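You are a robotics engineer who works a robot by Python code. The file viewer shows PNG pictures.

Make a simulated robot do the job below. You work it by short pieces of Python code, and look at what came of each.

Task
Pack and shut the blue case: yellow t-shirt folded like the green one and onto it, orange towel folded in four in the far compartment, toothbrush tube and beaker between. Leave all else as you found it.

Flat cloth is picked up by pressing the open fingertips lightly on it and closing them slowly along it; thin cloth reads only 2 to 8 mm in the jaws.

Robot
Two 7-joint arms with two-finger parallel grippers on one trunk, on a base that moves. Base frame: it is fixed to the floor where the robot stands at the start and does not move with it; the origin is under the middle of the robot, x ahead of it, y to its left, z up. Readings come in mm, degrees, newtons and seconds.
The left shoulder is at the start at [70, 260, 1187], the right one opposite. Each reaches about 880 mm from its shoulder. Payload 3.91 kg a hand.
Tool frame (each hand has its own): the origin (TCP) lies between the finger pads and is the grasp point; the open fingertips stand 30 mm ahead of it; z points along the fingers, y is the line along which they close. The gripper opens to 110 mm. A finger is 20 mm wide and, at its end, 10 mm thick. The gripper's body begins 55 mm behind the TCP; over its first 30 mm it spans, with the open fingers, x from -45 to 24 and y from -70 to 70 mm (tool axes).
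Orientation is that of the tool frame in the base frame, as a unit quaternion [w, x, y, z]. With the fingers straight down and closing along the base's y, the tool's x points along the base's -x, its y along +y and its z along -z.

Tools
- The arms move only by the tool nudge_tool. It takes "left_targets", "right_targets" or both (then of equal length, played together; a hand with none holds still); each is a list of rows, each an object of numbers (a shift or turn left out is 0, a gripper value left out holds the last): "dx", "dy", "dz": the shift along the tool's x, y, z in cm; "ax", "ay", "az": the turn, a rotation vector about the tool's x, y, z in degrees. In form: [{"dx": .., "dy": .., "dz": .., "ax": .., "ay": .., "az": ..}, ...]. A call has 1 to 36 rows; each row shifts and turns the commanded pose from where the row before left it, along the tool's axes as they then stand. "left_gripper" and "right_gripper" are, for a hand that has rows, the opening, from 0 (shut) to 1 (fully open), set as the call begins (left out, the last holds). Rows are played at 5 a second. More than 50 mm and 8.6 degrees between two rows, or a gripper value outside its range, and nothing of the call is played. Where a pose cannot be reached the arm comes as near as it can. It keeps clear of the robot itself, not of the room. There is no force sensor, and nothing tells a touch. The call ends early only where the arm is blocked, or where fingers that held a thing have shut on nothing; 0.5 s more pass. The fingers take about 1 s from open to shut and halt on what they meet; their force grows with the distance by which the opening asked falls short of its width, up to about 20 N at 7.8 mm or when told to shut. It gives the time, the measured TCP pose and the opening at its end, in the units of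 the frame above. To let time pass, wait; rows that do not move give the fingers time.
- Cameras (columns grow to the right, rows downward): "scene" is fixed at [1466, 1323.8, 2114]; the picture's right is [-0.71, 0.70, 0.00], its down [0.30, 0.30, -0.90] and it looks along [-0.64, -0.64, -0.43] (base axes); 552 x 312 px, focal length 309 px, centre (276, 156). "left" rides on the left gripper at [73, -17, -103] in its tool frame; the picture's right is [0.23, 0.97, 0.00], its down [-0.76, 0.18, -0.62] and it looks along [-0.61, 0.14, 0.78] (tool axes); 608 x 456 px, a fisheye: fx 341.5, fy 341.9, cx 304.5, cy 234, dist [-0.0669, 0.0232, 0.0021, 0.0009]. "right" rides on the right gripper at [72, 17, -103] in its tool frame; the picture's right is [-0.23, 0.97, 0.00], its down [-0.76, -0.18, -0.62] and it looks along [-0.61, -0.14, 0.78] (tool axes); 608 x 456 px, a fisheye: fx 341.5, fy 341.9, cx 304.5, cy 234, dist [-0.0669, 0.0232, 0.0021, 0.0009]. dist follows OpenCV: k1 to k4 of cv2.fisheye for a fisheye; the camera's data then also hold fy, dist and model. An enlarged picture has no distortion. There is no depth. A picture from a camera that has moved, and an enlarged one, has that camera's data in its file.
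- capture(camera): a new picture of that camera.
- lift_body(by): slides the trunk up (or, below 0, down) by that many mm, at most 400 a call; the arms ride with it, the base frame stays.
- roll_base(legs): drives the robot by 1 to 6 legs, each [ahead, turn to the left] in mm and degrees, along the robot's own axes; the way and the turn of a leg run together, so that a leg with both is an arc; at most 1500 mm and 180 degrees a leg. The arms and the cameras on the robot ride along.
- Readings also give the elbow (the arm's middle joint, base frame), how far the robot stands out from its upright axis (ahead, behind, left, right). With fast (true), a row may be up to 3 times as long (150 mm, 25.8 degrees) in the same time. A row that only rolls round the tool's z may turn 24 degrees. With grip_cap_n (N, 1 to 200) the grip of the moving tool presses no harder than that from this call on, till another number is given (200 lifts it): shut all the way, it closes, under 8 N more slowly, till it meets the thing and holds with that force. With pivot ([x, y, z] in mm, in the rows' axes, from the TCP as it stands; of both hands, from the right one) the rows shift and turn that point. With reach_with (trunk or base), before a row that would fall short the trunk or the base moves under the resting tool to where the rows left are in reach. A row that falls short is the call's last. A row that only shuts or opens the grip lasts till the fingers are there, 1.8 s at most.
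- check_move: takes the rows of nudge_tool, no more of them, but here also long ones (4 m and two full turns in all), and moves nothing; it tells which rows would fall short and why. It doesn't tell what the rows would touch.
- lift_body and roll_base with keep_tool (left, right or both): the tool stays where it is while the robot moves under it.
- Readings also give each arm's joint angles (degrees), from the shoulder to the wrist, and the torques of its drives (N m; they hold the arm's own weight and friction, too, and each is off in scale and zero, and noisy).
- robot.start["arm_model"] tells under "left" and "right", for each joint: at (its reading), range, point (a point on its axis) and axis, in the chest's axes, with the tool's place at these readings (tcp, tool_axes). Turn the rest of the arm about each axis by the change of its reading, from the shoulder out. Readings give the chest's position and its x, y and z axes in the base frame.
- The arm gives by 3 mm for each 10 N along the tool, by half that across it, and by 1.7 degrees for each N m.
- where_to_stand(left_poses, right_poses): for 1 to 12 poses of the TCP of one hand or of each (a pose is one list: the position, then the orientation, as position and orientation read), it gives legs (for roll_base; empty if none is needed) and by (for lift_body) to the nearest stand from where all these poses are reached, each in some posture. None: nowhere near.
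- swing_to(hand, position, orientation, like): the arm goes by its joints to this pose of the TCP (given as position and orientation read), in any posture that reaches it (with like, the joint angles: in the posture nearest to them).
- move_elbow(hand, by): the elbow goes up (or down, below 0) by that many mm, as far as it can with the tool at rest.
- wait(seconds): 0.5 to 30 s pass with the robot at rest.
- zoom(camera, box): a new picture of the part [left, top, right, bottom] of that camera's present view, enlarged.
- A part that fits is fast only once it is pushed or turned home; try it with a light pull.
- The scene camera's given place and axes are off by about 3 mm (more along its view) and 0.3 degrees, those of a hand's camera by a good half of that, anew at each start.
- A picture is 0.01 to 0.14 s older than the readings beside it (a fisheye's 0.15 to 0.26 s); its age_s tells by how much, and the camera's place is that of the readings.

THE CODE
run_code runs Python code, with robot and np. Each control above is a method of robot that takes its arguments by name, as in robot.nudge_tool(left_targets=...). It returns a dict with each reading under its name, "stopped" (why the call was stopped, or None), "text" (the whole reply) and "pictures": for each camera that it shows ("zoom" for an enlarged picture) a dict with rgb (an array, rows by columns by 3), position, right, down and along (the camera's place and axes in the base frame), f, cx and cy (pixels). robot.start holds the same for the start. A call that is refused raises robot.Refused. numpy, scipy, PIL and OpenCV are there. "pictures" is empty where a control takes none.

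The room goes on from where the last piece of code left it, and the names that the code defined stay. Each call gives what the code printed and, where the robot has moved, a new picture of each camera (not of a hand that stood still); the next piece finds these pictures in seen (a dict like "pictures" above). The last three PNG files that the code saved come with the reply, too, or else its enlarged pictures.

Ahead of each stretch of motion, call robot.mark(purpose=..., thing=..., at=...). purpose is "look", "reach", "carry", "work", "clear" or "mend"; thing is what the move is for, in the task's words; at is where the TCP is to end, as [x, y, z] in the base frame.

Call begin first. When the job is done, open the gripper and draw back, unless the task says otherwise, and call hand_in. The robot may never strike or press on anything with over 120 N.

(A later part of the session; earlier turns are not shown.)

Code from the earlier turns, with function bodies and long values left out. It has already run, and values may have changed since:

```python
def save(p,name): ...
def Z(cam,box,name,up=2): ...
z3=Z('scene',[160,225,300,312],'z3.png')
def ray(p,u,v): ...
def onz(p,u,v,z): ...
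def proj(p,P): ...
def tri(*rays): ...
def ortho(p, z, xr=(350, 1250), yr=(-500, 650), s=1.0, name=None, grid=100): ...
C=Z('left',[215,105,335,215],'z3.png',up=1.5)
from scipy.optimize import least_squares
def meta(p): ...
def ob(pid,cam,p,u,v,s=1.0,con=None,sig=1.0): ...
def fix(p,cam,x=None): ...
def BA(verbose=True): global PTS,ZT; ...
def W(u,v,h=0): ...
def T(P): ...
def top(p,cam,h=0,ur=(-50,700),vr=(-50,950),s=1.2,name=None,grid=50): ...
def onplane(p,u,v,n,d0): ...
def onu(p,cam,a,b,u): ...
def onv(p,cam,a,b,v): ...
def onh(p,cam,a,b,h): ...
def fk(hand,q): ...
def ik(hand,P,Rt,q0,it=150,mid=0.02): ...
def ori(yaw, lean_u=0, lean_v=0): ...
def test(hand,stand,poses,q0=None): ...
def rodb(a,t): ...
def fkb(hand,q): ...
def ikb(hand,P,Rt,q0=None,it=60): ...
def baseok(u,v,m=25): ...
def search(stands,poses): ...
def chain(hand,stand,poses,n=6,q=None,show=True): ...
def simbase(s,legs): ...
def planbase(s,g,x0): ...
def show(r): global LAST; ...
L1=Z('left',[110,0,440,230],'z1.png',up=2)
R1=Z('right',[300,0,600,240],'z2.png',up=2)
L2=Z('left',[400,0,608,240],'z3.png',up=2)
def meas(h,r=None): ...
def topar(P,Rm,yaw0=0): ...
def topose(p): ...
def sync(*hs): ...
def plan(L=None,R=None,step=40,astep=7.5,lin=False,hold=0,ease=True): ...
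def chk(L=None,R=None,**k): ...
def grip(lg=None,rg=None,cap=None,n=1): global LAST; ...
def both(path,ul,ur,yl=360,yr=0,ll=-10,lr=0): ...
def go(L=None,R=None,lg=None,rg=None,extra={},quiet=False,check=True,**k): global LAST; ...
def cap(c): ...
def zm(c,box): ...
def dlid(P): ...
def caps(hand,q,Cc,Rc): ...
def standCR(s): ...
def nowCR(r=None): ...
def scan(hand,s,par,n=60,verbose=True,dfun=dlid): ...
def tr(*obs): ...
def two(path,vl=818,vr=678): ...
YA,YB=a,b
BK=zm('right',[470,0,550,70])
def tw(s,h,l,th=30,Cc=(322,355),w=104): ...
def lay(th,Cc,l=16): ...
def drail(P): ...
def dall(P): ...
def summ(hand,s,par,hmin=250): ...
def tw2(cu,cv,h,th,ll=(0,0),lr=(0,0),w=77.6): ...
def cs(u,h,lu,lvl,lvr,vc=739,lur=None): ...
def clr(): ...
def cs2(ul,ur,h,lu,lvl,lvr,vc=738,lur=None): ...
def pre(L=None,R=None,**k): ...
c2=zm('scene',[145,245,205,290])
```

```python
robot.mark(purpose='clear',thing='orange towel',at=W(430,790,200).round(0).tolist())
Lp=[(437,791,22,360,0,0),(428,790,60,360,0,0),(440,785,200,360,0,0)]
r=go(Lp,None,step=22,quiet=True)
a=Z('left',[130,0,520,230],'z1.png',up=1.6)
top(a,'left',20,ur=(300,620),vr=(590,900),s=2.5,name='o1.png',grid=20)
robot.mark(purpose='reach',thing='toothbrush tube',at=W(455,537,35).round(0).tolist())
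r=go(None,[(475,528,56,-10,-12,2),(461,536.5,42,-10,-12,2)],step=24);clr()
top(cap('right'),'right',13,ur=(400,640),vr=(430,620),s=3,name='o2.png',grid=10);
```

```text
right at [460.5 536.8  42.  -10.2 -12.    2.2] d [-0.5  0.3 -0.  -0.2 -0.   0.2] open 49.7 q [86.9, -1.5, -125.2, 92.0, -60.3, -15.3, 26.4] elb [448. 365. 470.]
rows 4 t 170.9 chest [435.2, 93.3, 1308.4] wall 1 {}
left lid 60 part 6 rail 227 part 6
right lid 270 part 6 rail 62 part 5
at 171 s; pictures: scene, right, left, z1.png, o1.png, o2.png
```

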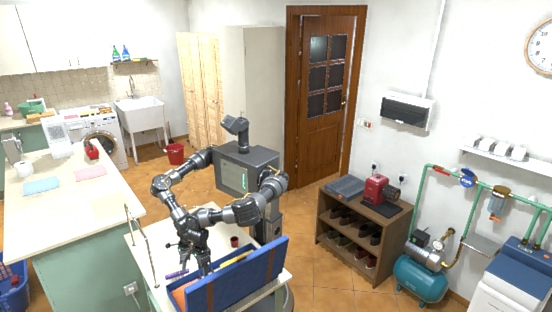

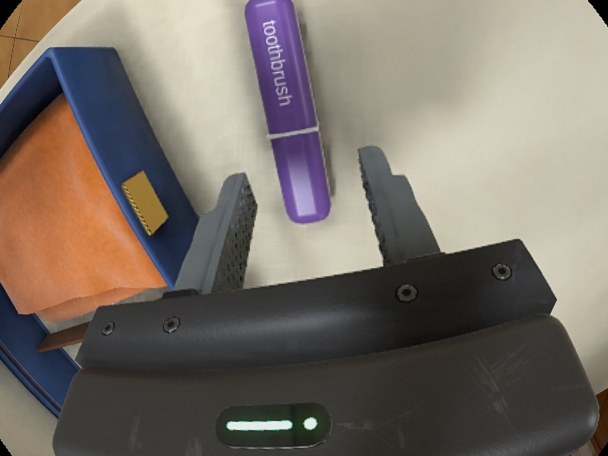

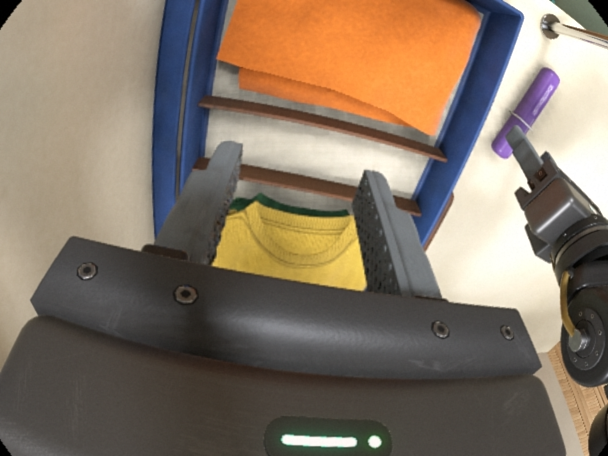

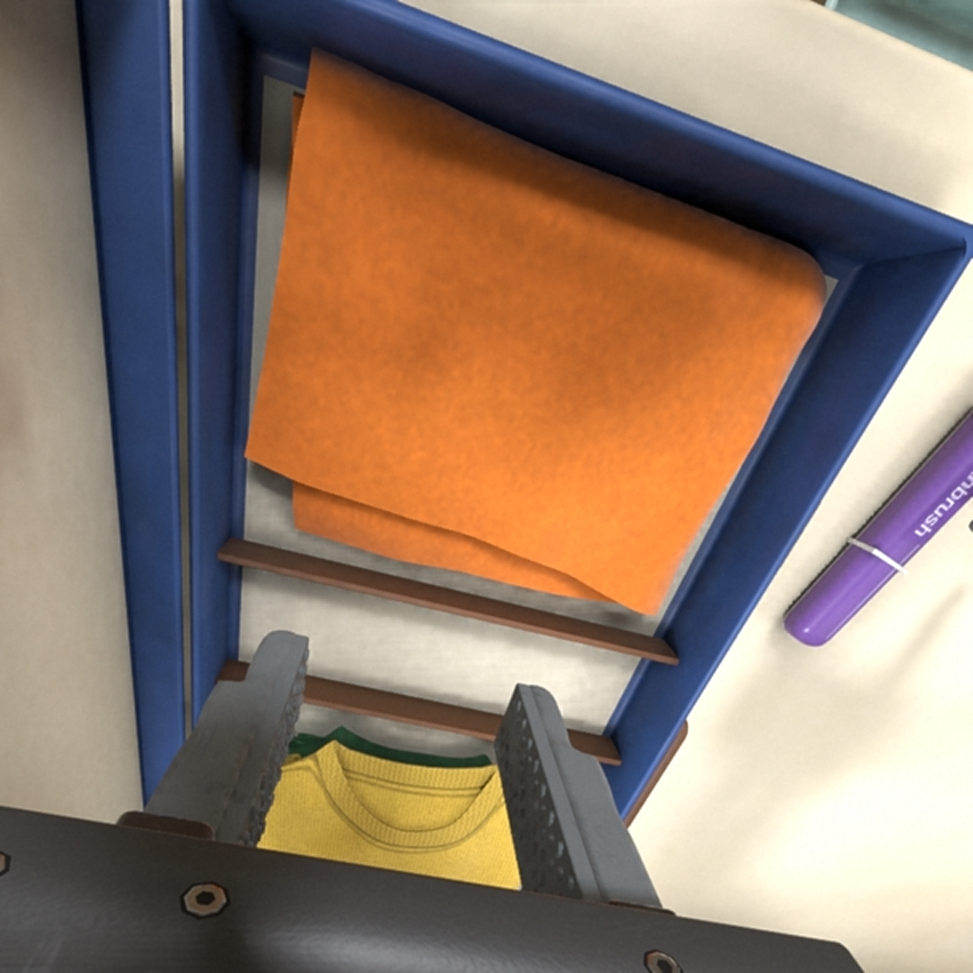

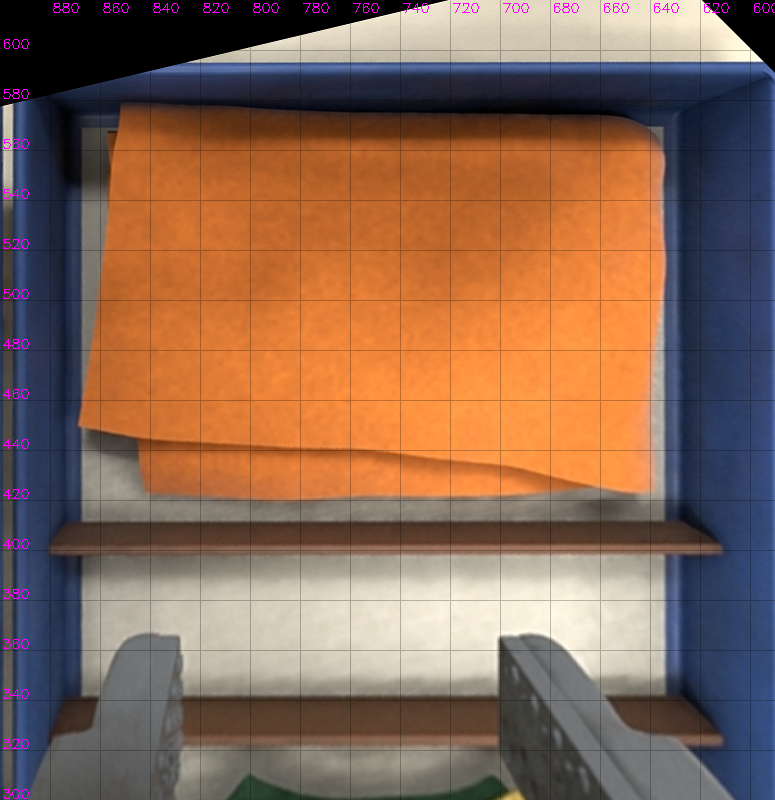

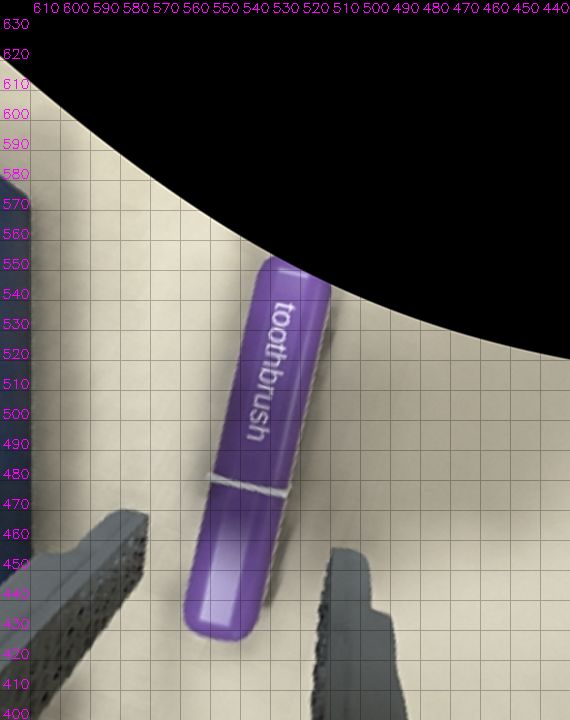

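```python
print('floor NL',tr(('left',L2,790,218,2),('left',YA,75,87,2)),'floor FL',tr(('left',a,263,76,1.6),('left',L2,571,1071,2)))
Lp=[(400,820,330,330,0,0),(325,900,410,270,0,0)]
Rp=[(462,539.5,22,-11.5,-12,2.4),(463,540.3,6.5,-11.5,-12,2.4)]
pre(Lp,Rp,step=30)
r=go(Lp,Rp,step=30,lg=106);clr()
r=grip(None,0,cap=10)
```

```text
floor NL (array([ 73.2, 866.4,   6.4]), [1.2, 1.2]) floor FL (array([570.2, 869.8,  10.4]), [0.3, 0.3])
left lid 59@1 rail 233@0 err 0 of 14 [ 142.   43. -125.  120.  -76.   33. -123.]
right lid 260@13 rail 60@13 err 0 of 14 [  75.    2. -113.   84.  -68.  -24.   17.]
left at [326.1 900.3 409.3 270.1   0.3   0. ] d [ 1.1  0.3 -0.7  0.1  0.3  0. ] open 105.8 q [142.4, 42.4, -126.6, 119.4, -74.3, 33.1, -122.9] elb [ 120. 1032.  732.]
right at [462.7 540.5   5.9 -11.1 -11.7   2.4] d [-0.3  0.2 -0.6  0.4  0.3 -0. ] open 49.7 q [82.4, -2.9, -126.9, 85.7, -57.9, -16.0, 23.7] elb [441. 372. 440.]
rows 14 t 174.4 chest [435.4, 93.4, 1308.3] wall 2 {}
left lid 153 part 6 rail 420 part 5
right lid 259 part 6 rail 60 part 5
left d [ 0.8  0.3 -0.6  0.1  0.3  0. ] open 105.8
right d [-0.1  0.6 -0.4 -0.1  0.3  0.1] open 25.4
t 176.0 None []
at 176 s; pictures: scene, right, left
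```

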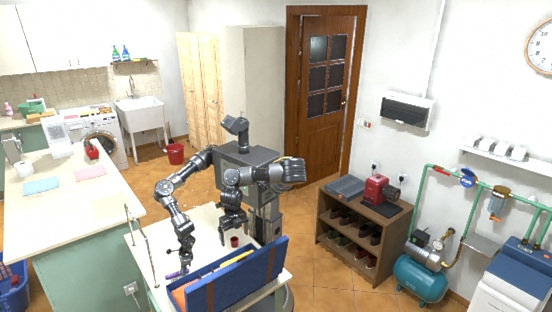

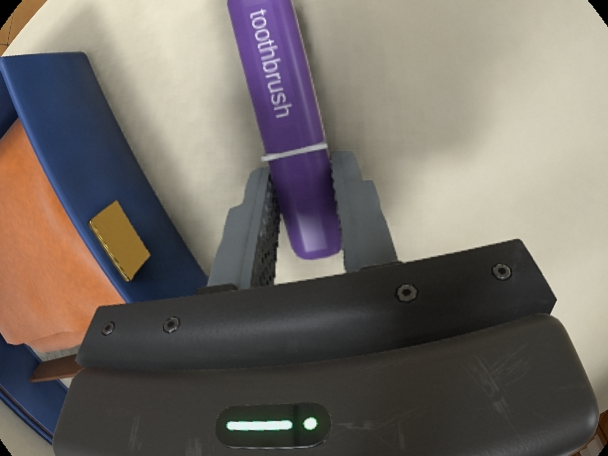

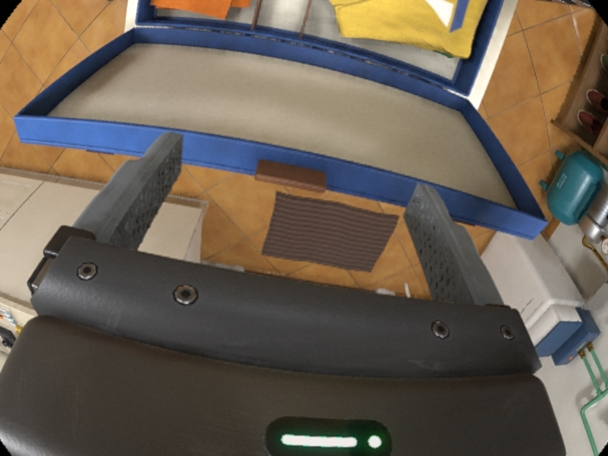

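```python
robot.mark(purpose='carry',thing='toothbrush tube',at=W(369,756,43).round(0).tolist())
def lean(yaw,l=12.2): return (yaw,-l*np.cos(np.radians(yaw)),-l*np.sin(np.radians(yaw)))
Rp=[(460,541,50,*lean(-10)),(435,590,115,*lean(20)),(385,715,120,*lean(70)),(369,760,70,*lean(90))]
pre(None,Rp,step=26)
r=go(None,Rp,step=26);clr()
top(cap('right'),'right',72,ur=(300,440),vr=(700,900),s=4,name='o2.png',grid=10)
top(cap('right'),'right',35,ur=(300,440),vr=(700,900),s=4,name='o1.png',grid=10);
```

```text
right lid 71@16 rail 60@0 err 0 of 17 [  80.  -20. -110.   66.  -59.   -4.  -81.]
right at [369.3 760.4  69.8  90.   -0.1 -12.4] d [ 0.3  0.4 -0.2 -0.  -0.1 -0.2] open 25.4 q [82.5, -21.1, -114.6, 67.6, -55.1, -1.2, -77.3] elb [385. 481. 450.]
rows 17 t 179.9 chest [435.1, 93.4, 1307.7] wall 3 {}
left lid 154 part 6 rail 420 part 5
right lid 71 part 5 rail 184 part 1
at 180 s; pictures: scene, right, o2.png, o1.png
```

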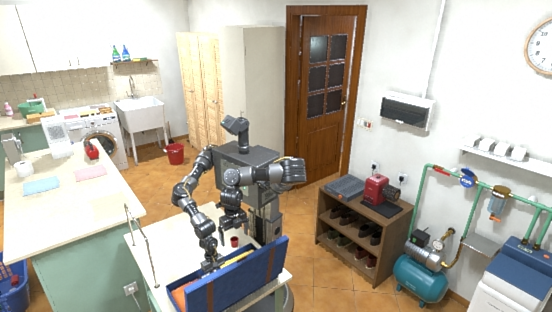

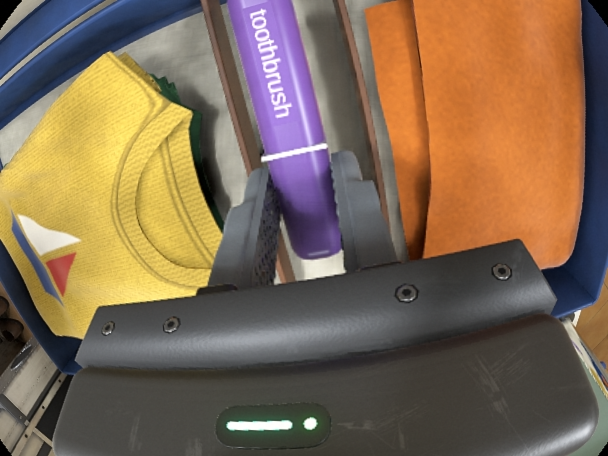

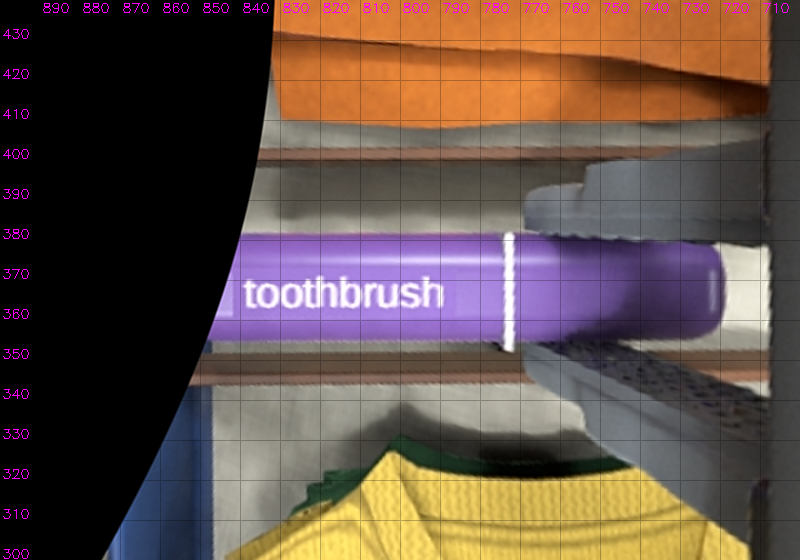

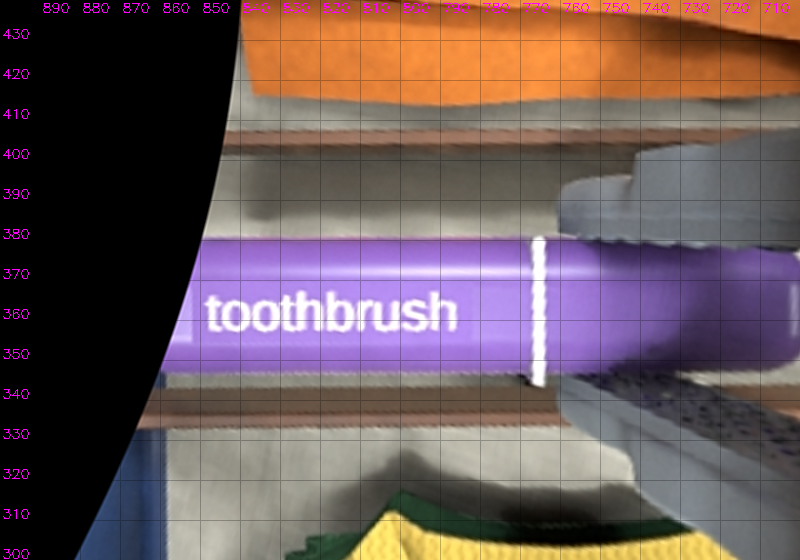

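```python
r=go(None,[(370,760,30,*lean(90)),(370,760,13,*lean(90))],step=14)
robot.mark(purpose='clear',thing='toothbrush tube',at=W(360,730,150).round(0).tolist())
r=grip(None,31)
r=go(None,[(370,752,55,*lean(90)),(360,715,125,*lean(90))],step=22)
top(cap('right'),'right',20,ur=(280,460),vr=(600,900),s=3,name='o1.png',grid=20);
```

```text
right at [369.9 760.9  12.9  90.   -0.1 -12.4] d [-0.1  0.9 -0.1 -0.  -0.1 -0.2] open 25.4 q [72.6, -21.8, -113.3, 57.4, -55.0, -5.6, -87.3] elb [367. 481. 394.]
rows 6 t 181.6 chest [435.1, 93.6, 1308.5] wall 1 {}
left d [ 0.8  0.2 -0.5  0.1  0.3  0. ] open 105.8
right d [ 0.1  0.4 -0.6 -0.1  0.1  0. ] open 31.3
t 182.4 None []
right at [360.3 715.3 124.8  89.9   0.  -12.3] d [ 0.3  0.3 -0.2 -0.1  0.  -0.1] open 31.3 q [84.4, -11.9, -102.6, 84.9, -66.4, -8.4, -72.1] elb [419. 431. 466.]
rows 7 t 184.2 chest [435.1, 93.4, 1308.5] wall 1 {}
at 184 s; pictures: scene, right, o1.png
```

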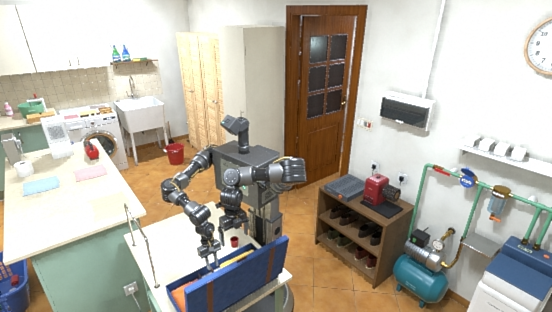

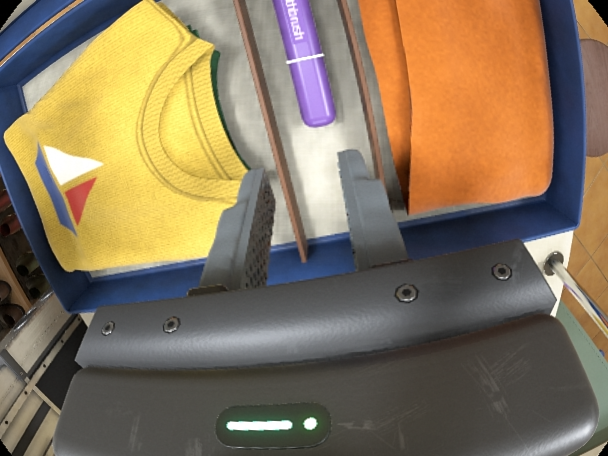

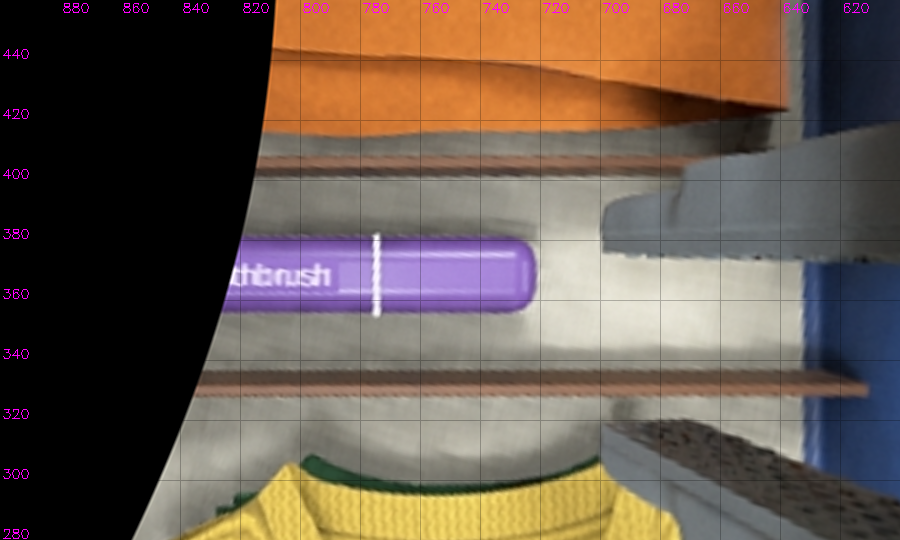

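```python
def rimfit(obs):
    def res(x):
        r=[]
        for cam,p,pts,s in obs:
            for u,v in pts:
                q=onh(p,cam,(u+.5)/s-.5,(v+.5)/s-.5,x[2]); r.append(np.hypot(q[0]-x[0],q[1]-x[1])-x[3])
        return r
    s=least_squares(res,[122,521,57,26]);return s.x.round(1),np.abs(s.fun).max().round(1)
print(rimfit([('left',C,[(206,672),(433,692),(310,588),(330,783)],1.5),('right',BK,[(431,250),(385,193),(248,445),(195,395),(300,230),(365,378)],1),('left',L1,[(968,111),(1024,190),(945,296),(887,215)],2),('right',R1,[(650,384),(676,415),(585,541),(562,500)],2)]))
for yaw,l in[(90,20),(130,22),(150,25),(150,32)]:
    Rp=[(260,600,150,*lean((90+yaw)/2,(12+l)/2)),(140,521,100,*lean(yaw,l)),(122,521,33,*lean(yaw,l))]
    print(yaw,l);c=chk(None,Rp,step=30)
```

```text
(array([123.6, 520.8,  49.7,  26.5]), np.float64(2.2))
90 20
rows 14 right hand would fall short: row 11 (row 11: joint 2, 4 at its end (1 is at the shoulder); short by 30.0 mm and 1.0 degrees; another posture of the arm reaches the last pose; with reach_with the robot looks for a place from which the rows are in reach)
130 22
rows 14 every row is in reach
150 25
rows 14 every row is in reach
150 32
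rows 14 every row is in reach
at 184 s; pictures: scene
```

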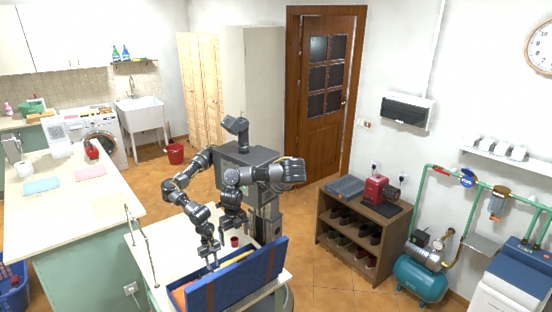

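```python
robot.mark(purpose='reach',thing='beaker',at=W(131,512,62).round(0).tolist())
Rp=[(255,600,140,*lean(112,18)),(136,507,80,*lean(132,22))]
r=go(None,Rp,step=34,rg=84)
b=Z('right',[220,90,400,260],'z1.png',up=1.5)
top(b,'right',51,ur=(70,180),vr=(465,575),s=6,name='o1.png',grid=10);
```

```text
right at [135.2 507.1  80.7 132.   14.7 -16.2] d [-0.8  0.1  0.7 -0.   0.   0.1] open 83.7 q [67.9, 4.1, -112.7, 138.3, -65.7, -36.9, -85.5] elb [427. 326. 354.]
rows 11 t 186.8 chest [435.1, 93.2, 1308.6] wall 1 {}
at 187 s; pictures: scene, right, z1.png, o1.png
```

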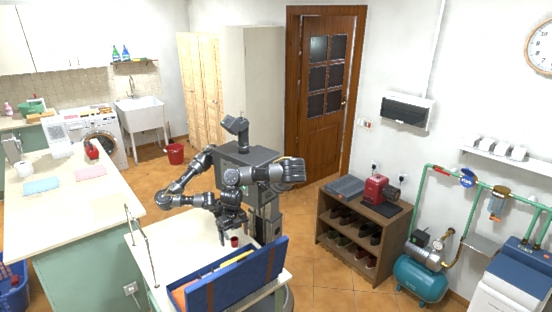

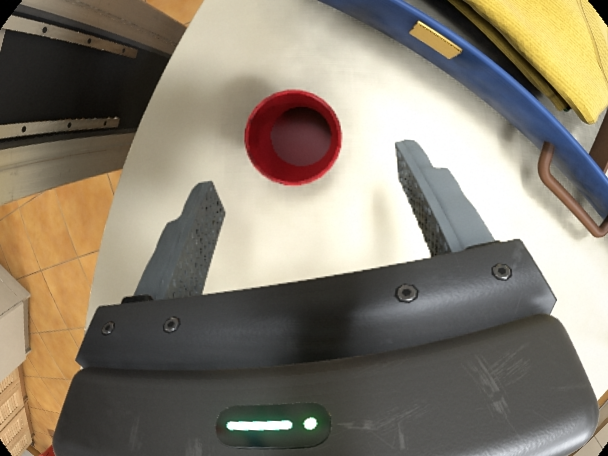

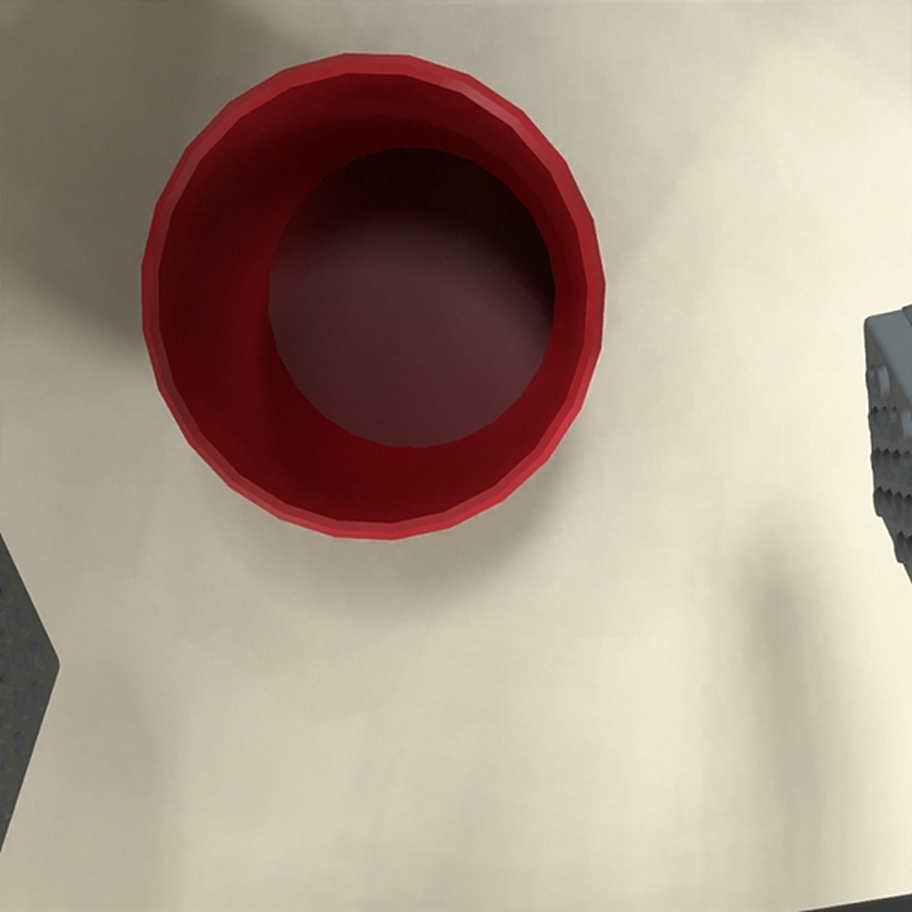

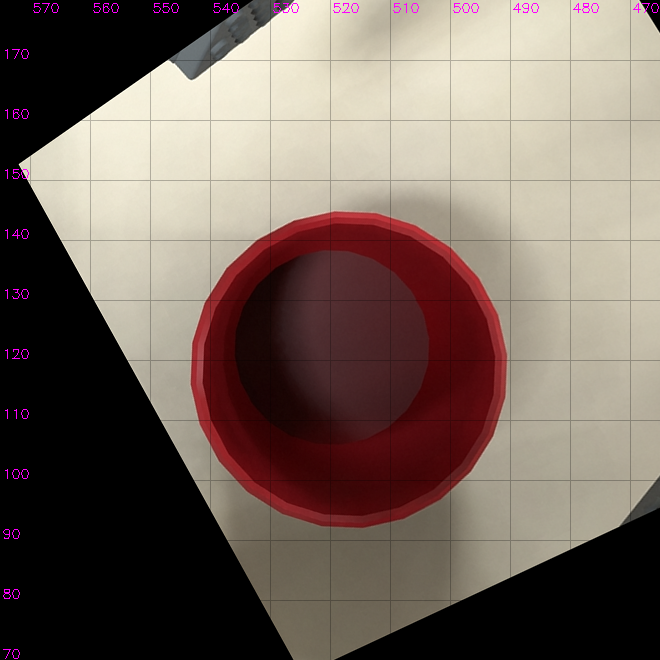

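```python
r=go(None,[(115.2,520.7,34,*lean(132,22))],step=16)
r=grip(None,0,cap=8)
```

```text
right at [115.4 521.5  33.7 131.8  14.6 -16.2] d [ 0.2  0.8 -0.3 -0.2 -0.1  0.2] open 83.7 q [60.0, 3.6, -115.2, 129.9, -62.3, -41.3, -95.1] elb [402. 323. 306.]
rows 5 t 188.2 chest [435.0, 93.5, 1308.5] wall 1 {}
left d [ 0.7  0.3 -0.5  0.1  0.3  0. ] open 105.8
right d [-0.4  0.1  0.  -0.2 -0.1  0.3] open 52.9
t 190.4 None []
at 190 s; pictures: scene, right
```

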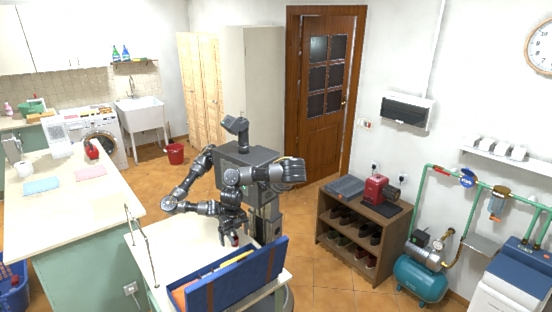

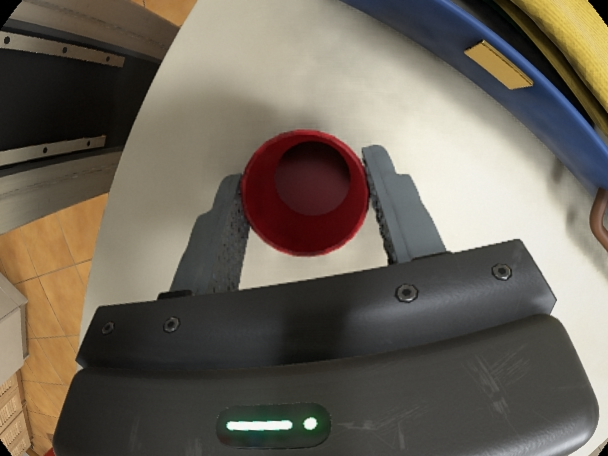

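```python
robot.mark(purpose='carry',thing='beaker',at=W(370,668,69).round(0).tolist())
Rp=[(135,522,90,*lean(130,22)),(260,590,135,*lean(112,22)),(358,670,122,*lean(93,22)),(370,679,88,*lean(90,22))]
pre(None,Rp,step=28)
r=go(None,Rp,step=28)
b=cap('right')
top(b,'right',105,ur=(300,440),vr=(600,760),s=4,name='o1.png',grid=10)
top(b,'right',35,ur=(300,440),vr=(600,760),s=4,name='o2.png',grid=10);
```

```text
right lid 183@14 rail 108@2 err 0 of 15 [  77.    1. -103.   96.  -56.  -19.  -80.]
right at [370.4 679.3  87.9  90.2   0.2 -22.3] d [ 0.4  0.3 -0.1  0.2  0.2 -0.3] open 52.9 q [75.8, 1.6, -101.4, 95.3, -56.7, -19.9, -81.3] elb [441. 348. 410.]
rows 15 t 193.8 chest [435.2, 93.3, 1308.8] wall 2 {}
at 194 s; pictures: scene, right, o1.png, o2.png
```

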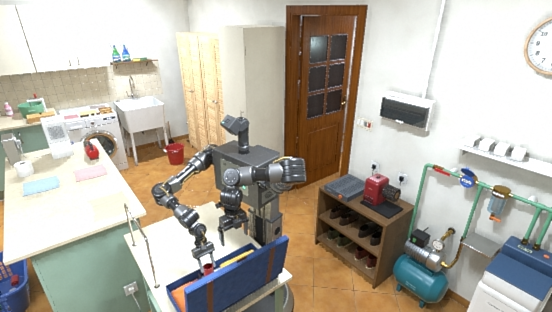

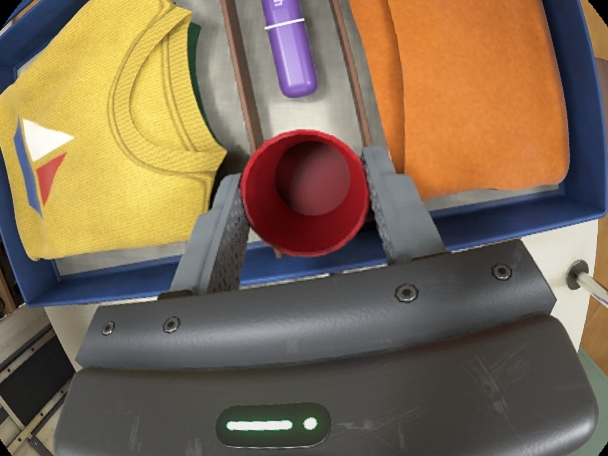

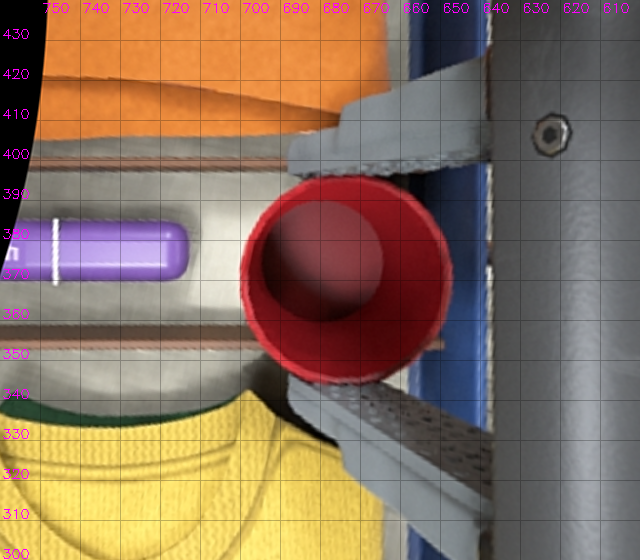

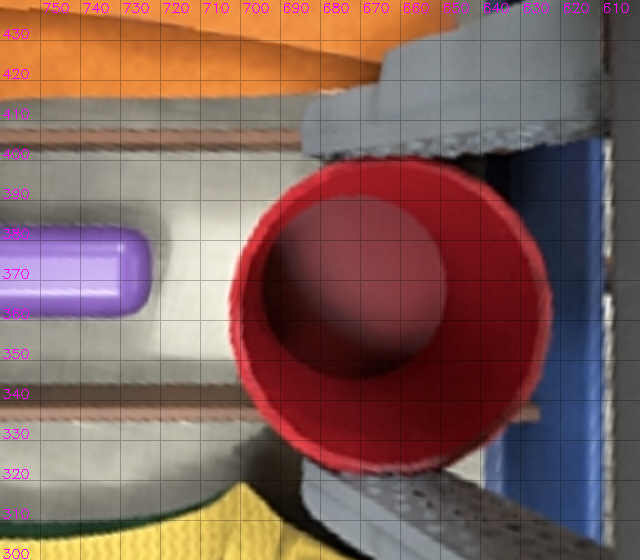

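```python
r=go(None,[(370,680,52,*lean(90,22)),(370,680,40.5,*lean(90,22))],step=11)
```

```text
right at [369.8 681.1  39.8  90.2   0.3 -22.4] d [-0.2  1.1 -0.7  0.2  0.3 -0.4] open 52.9 q [71.0, 0.9, -104.5, 89.5, -51.4, -21.3, -87.8] elb [431. 349. 378.]
rows 6 t 195.4 chest [435.1, 93.4, 1308.8] wall 1 {}
at 195 s; pictures: scene, right
```

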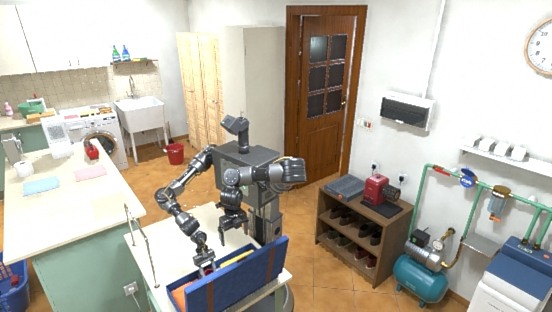

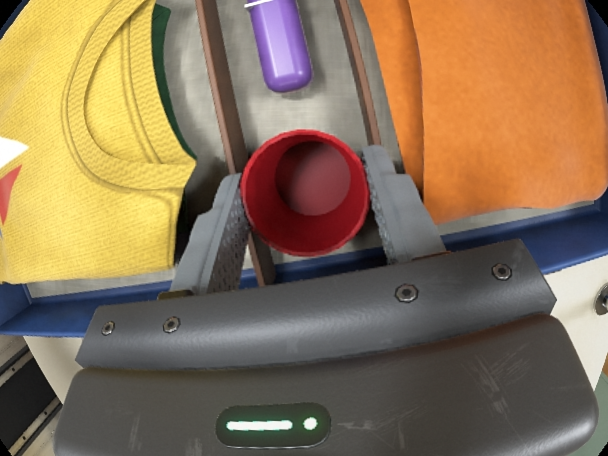

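```python
robot.mark(purpose='clear',thing='beaker',at=W(330,250,280).round(0).tolist())
r=grip(None,68)
r=go(None,[(370,668,75,*lean(90,22)),(350,600,200,*lean(90,20))],step=26,quiet=True)
PK=Z('right',[60,0,560,260],'z1.png',up=2)
LT=Z('left',[235,130,345,215],'z2.png',up=1.6)
ST=Z('scene',[222,255,262,280],'z3.png',up=2)
```

```text
left d [ 0.8  0.4 -0.6  0.1  0.3  0. ] open 105.8
right d [-0.3  0.6 -0.1 -0.2 -0.1 -0.3] open 68.0
t 196.2 None []
at 198 s; pictures: scene, right, z1.png, z2.png, z3.png
```

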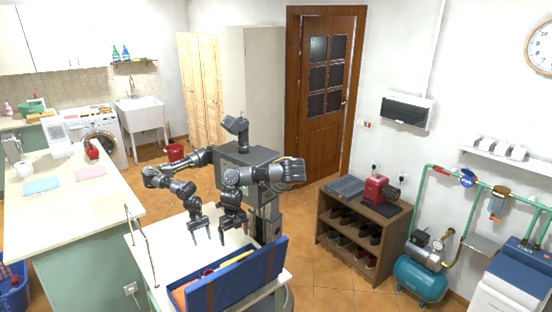

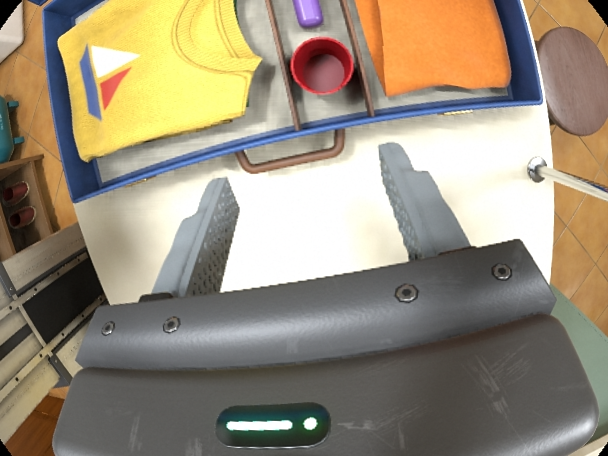

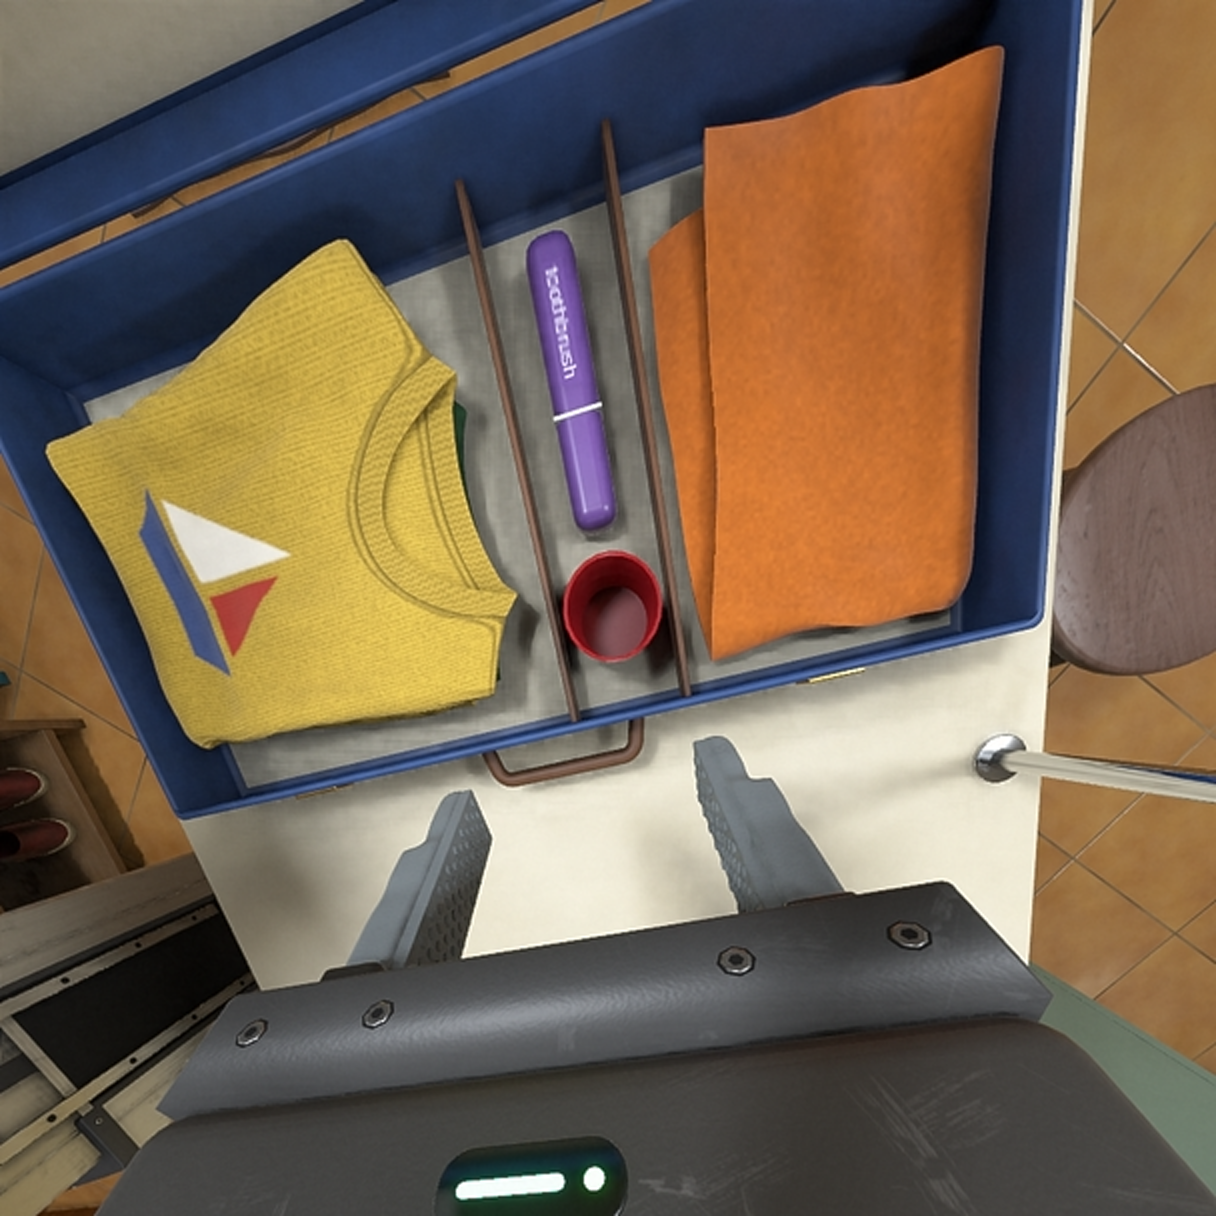

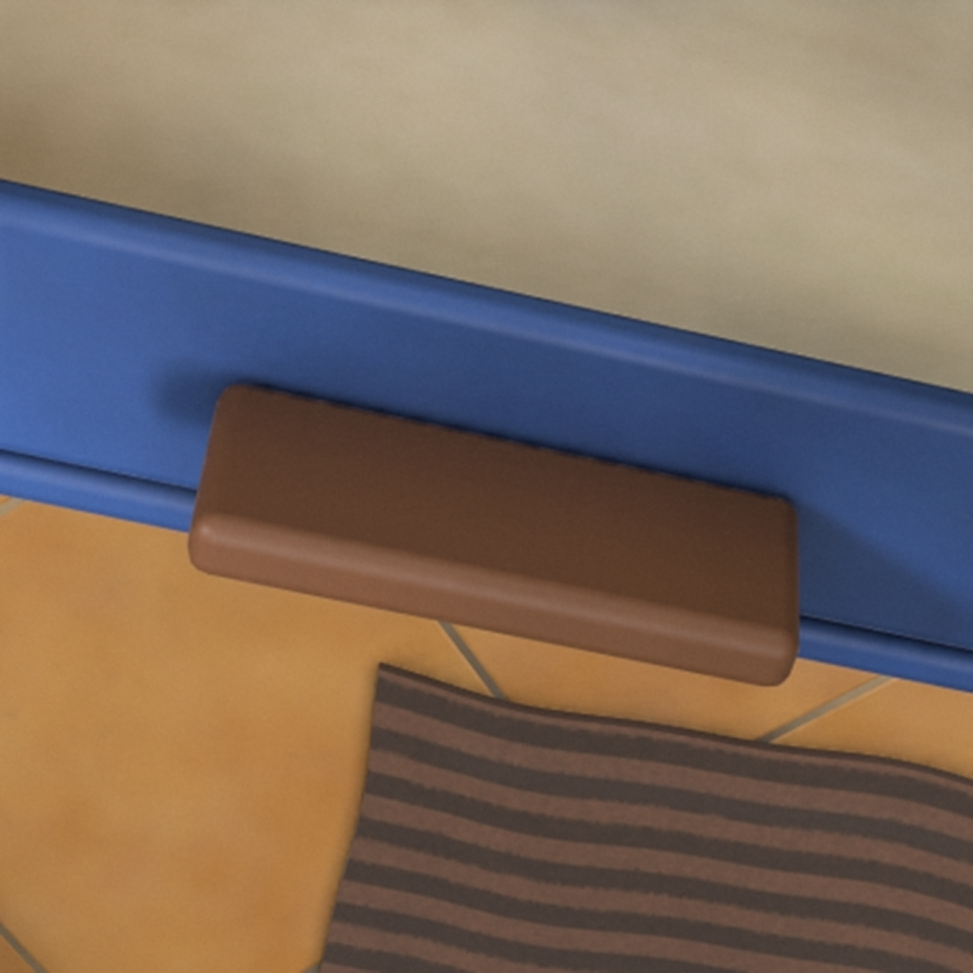

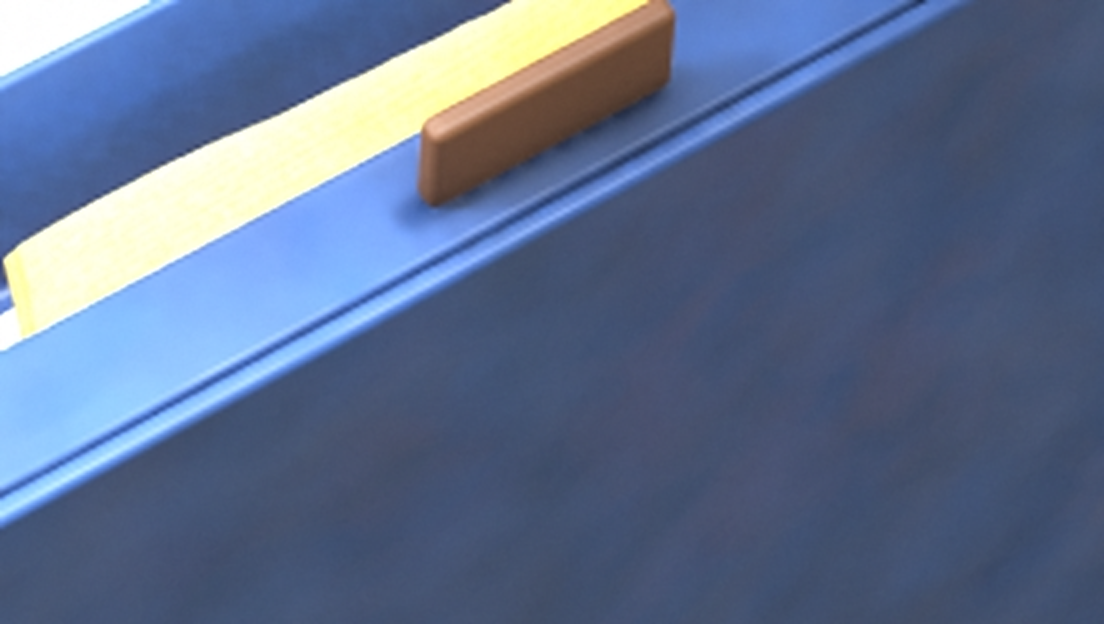

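```python
print('tab far top',tr(('left',LT,200,541,1.6),('scene',ST,430,128,2)),'near top',tr(('left',LT,788,658,1.6),('scene',ST,660,6,2)))
LA=Z('left',[0,90,70,160],'z1.png',up=1.2);LB=Z('left',[495,185,565,255],'z2.png',up=1.2);LC=Z('left',[430,50,520,140],'z3.png',up=1.2)
print('lid near inner',tr(('left',cap('left'),545,222,1),('scene',z3,948,70,2)),'far',tr(('left',cap('left'),16,116,1),('scene',z3,222,452,2)))
```

```text
tab far top (array([346.7, 945.3, 340.1]), [0.8, 0.8]) near top (array([298.9, 944.9, 339.8]), [0.3, 0.3])
lid near inner (array([ 65.8, 929. , 322.5]), [1.8, 1.8]) far (array([579.8, 928.6, 321. ]), [0.5, 0.5])
at 198 s; pictures: z1.png, z2.png, z3.png
```

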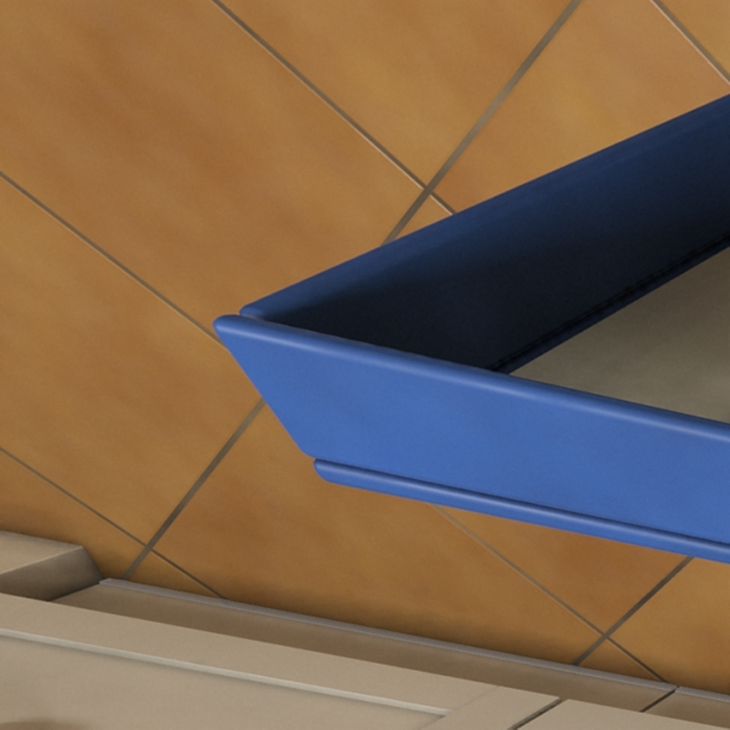

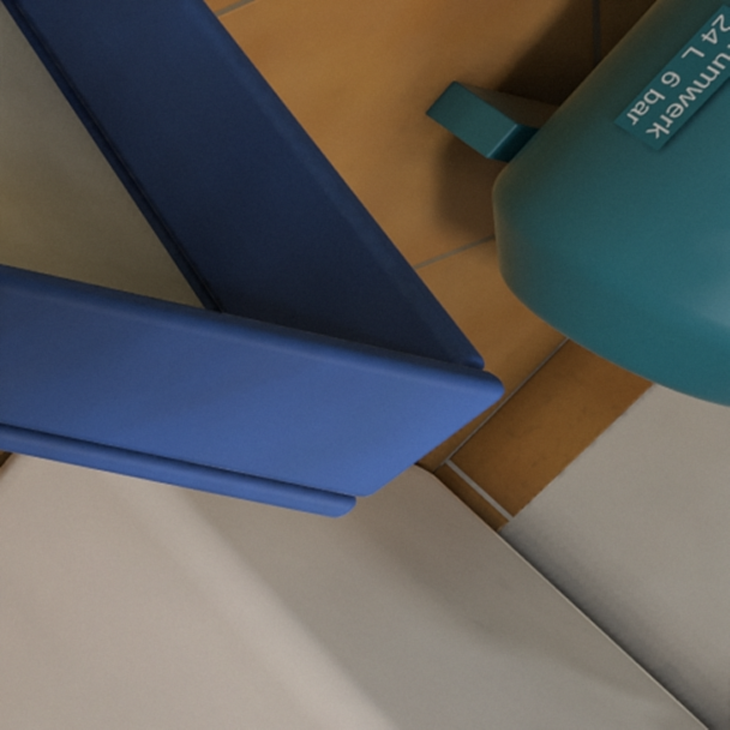

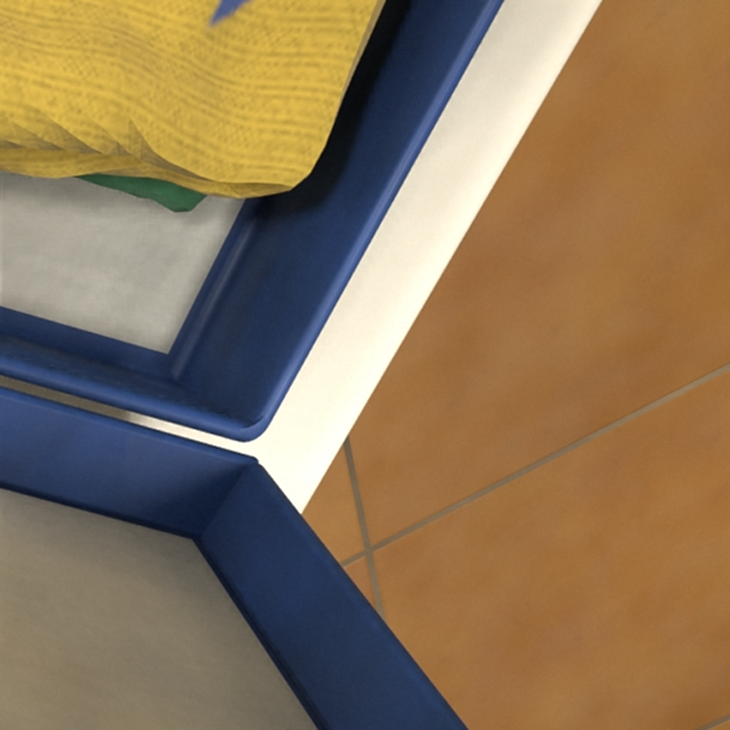

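```python
HV,HH,RR=883.,61.,279.
def arc(al,lv,back=0):
    a=np.radians(al);l=np.radians(lv)
    return (322.8,HV+RR*np.sin(a)-(8-back)*np.sin(l),HH+RR*np.cos(a)-(8-back)*np.cos(l),270,0,lv)
def lv_(al): return np.interp(al,[-87.4,12.6],[-28,8])
ARC=[arc(al,lv_(al)) for al in np.linspace(12.6,-87.4,21)]
robot.mark(purpose='reach',thing='blue case',at=W(323,947,355).round(0).tolist())
Lp=[(323,935,385,270,0,5),arc(12.6,8,back=32)]
Rp=[(345,430,250,90,0,-12),(330,240,270,90,0,0)]
r=go(Lp,Rp,step=34,lg=76)
c=chk([ARC[0]]+ARC[1:],None,step=22)
top(cap('left'),'left',340,ur=(270,380),vr=(900,990),s=6,name='o1.png',grid=10);
```

```text
NOT MOVED: right hand would fall short: row 7, 8, 9, 10, 11, 12 (row 7: joint 3, 4 at its end (1 is at the shoulder); short by 10.0 mm and 1.0 degrees; the last pose is in reach with the trunk moved by -200.0 mm; with reach_with the robot looks for a place from which the rows are in reach)
Traceback (most recent call last):
  File "code90", line 11, in <module>
    r=go(Lp,Rp,step=34,lg=76)
  File "code26", line 7, in go
    if 'every row is in reach' not in c['text']: print('NOT MOVED:',c['text']); raise SystemError('check')
                                                                                ^^^^^^^^^^^^^^^^^^^^^^^^^^
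SystemError: check
at 198 s; pictures: scene
```

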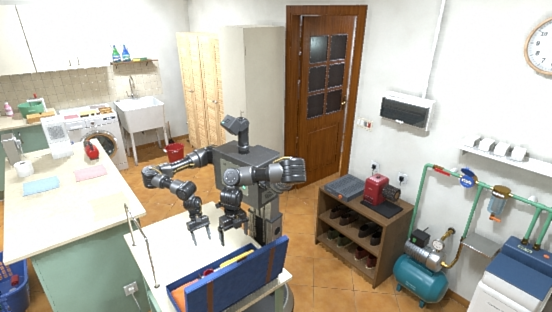

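```python
Rp=[(410,440,225,90,0,-14),(450,270,230,90,0,-6)]
pre(Lp,Rp,step=34)
r=go(Lp,Rp,step=34,lg=76)
c=chk([ARC[0]]+ARC[1:],None,step=22)
top(cap('left'),'left',340,ur=(270,380),vr=(900,990),s=6,name='o1.png',grid=10);
```

```text
left lid 103@11 rail 424@0 err 0 of 12 [ 134.   54. -125.  115.  -76.   29. -135.]
right lid 288@0 rail 69@11 err 0 of 12 [ 109.   54. -114.  126.  -71.    5.  -97.]
left at [323.4 947.7 356.5 270.1   0.2   7.9] d [ 0.6  0.4 -0.6  0.1  0.2 -0.1] open 75.9 q [137.5, 52.6, -131.2, 114.8, -71.9, 29.7, -134.8] elb [  97. 1078.  678.]
right at [450.1 270.3 229.4  90.1   0.2  -6.4] d [ 0.1  0.3 -0.6  0.1  0.2 -0.4] open 68.0 q [108.5, 54.0, -113.2, 126.2, -70.8, 4.8, -97.0] elb [380.  18. 574.]
rows 12 t 201.2 chest [435.0, 93.4, 1308.2] wall 1 {}
rows 26 every row is in reach
at 201 s; pictures: scene, right, left, o1.png
```

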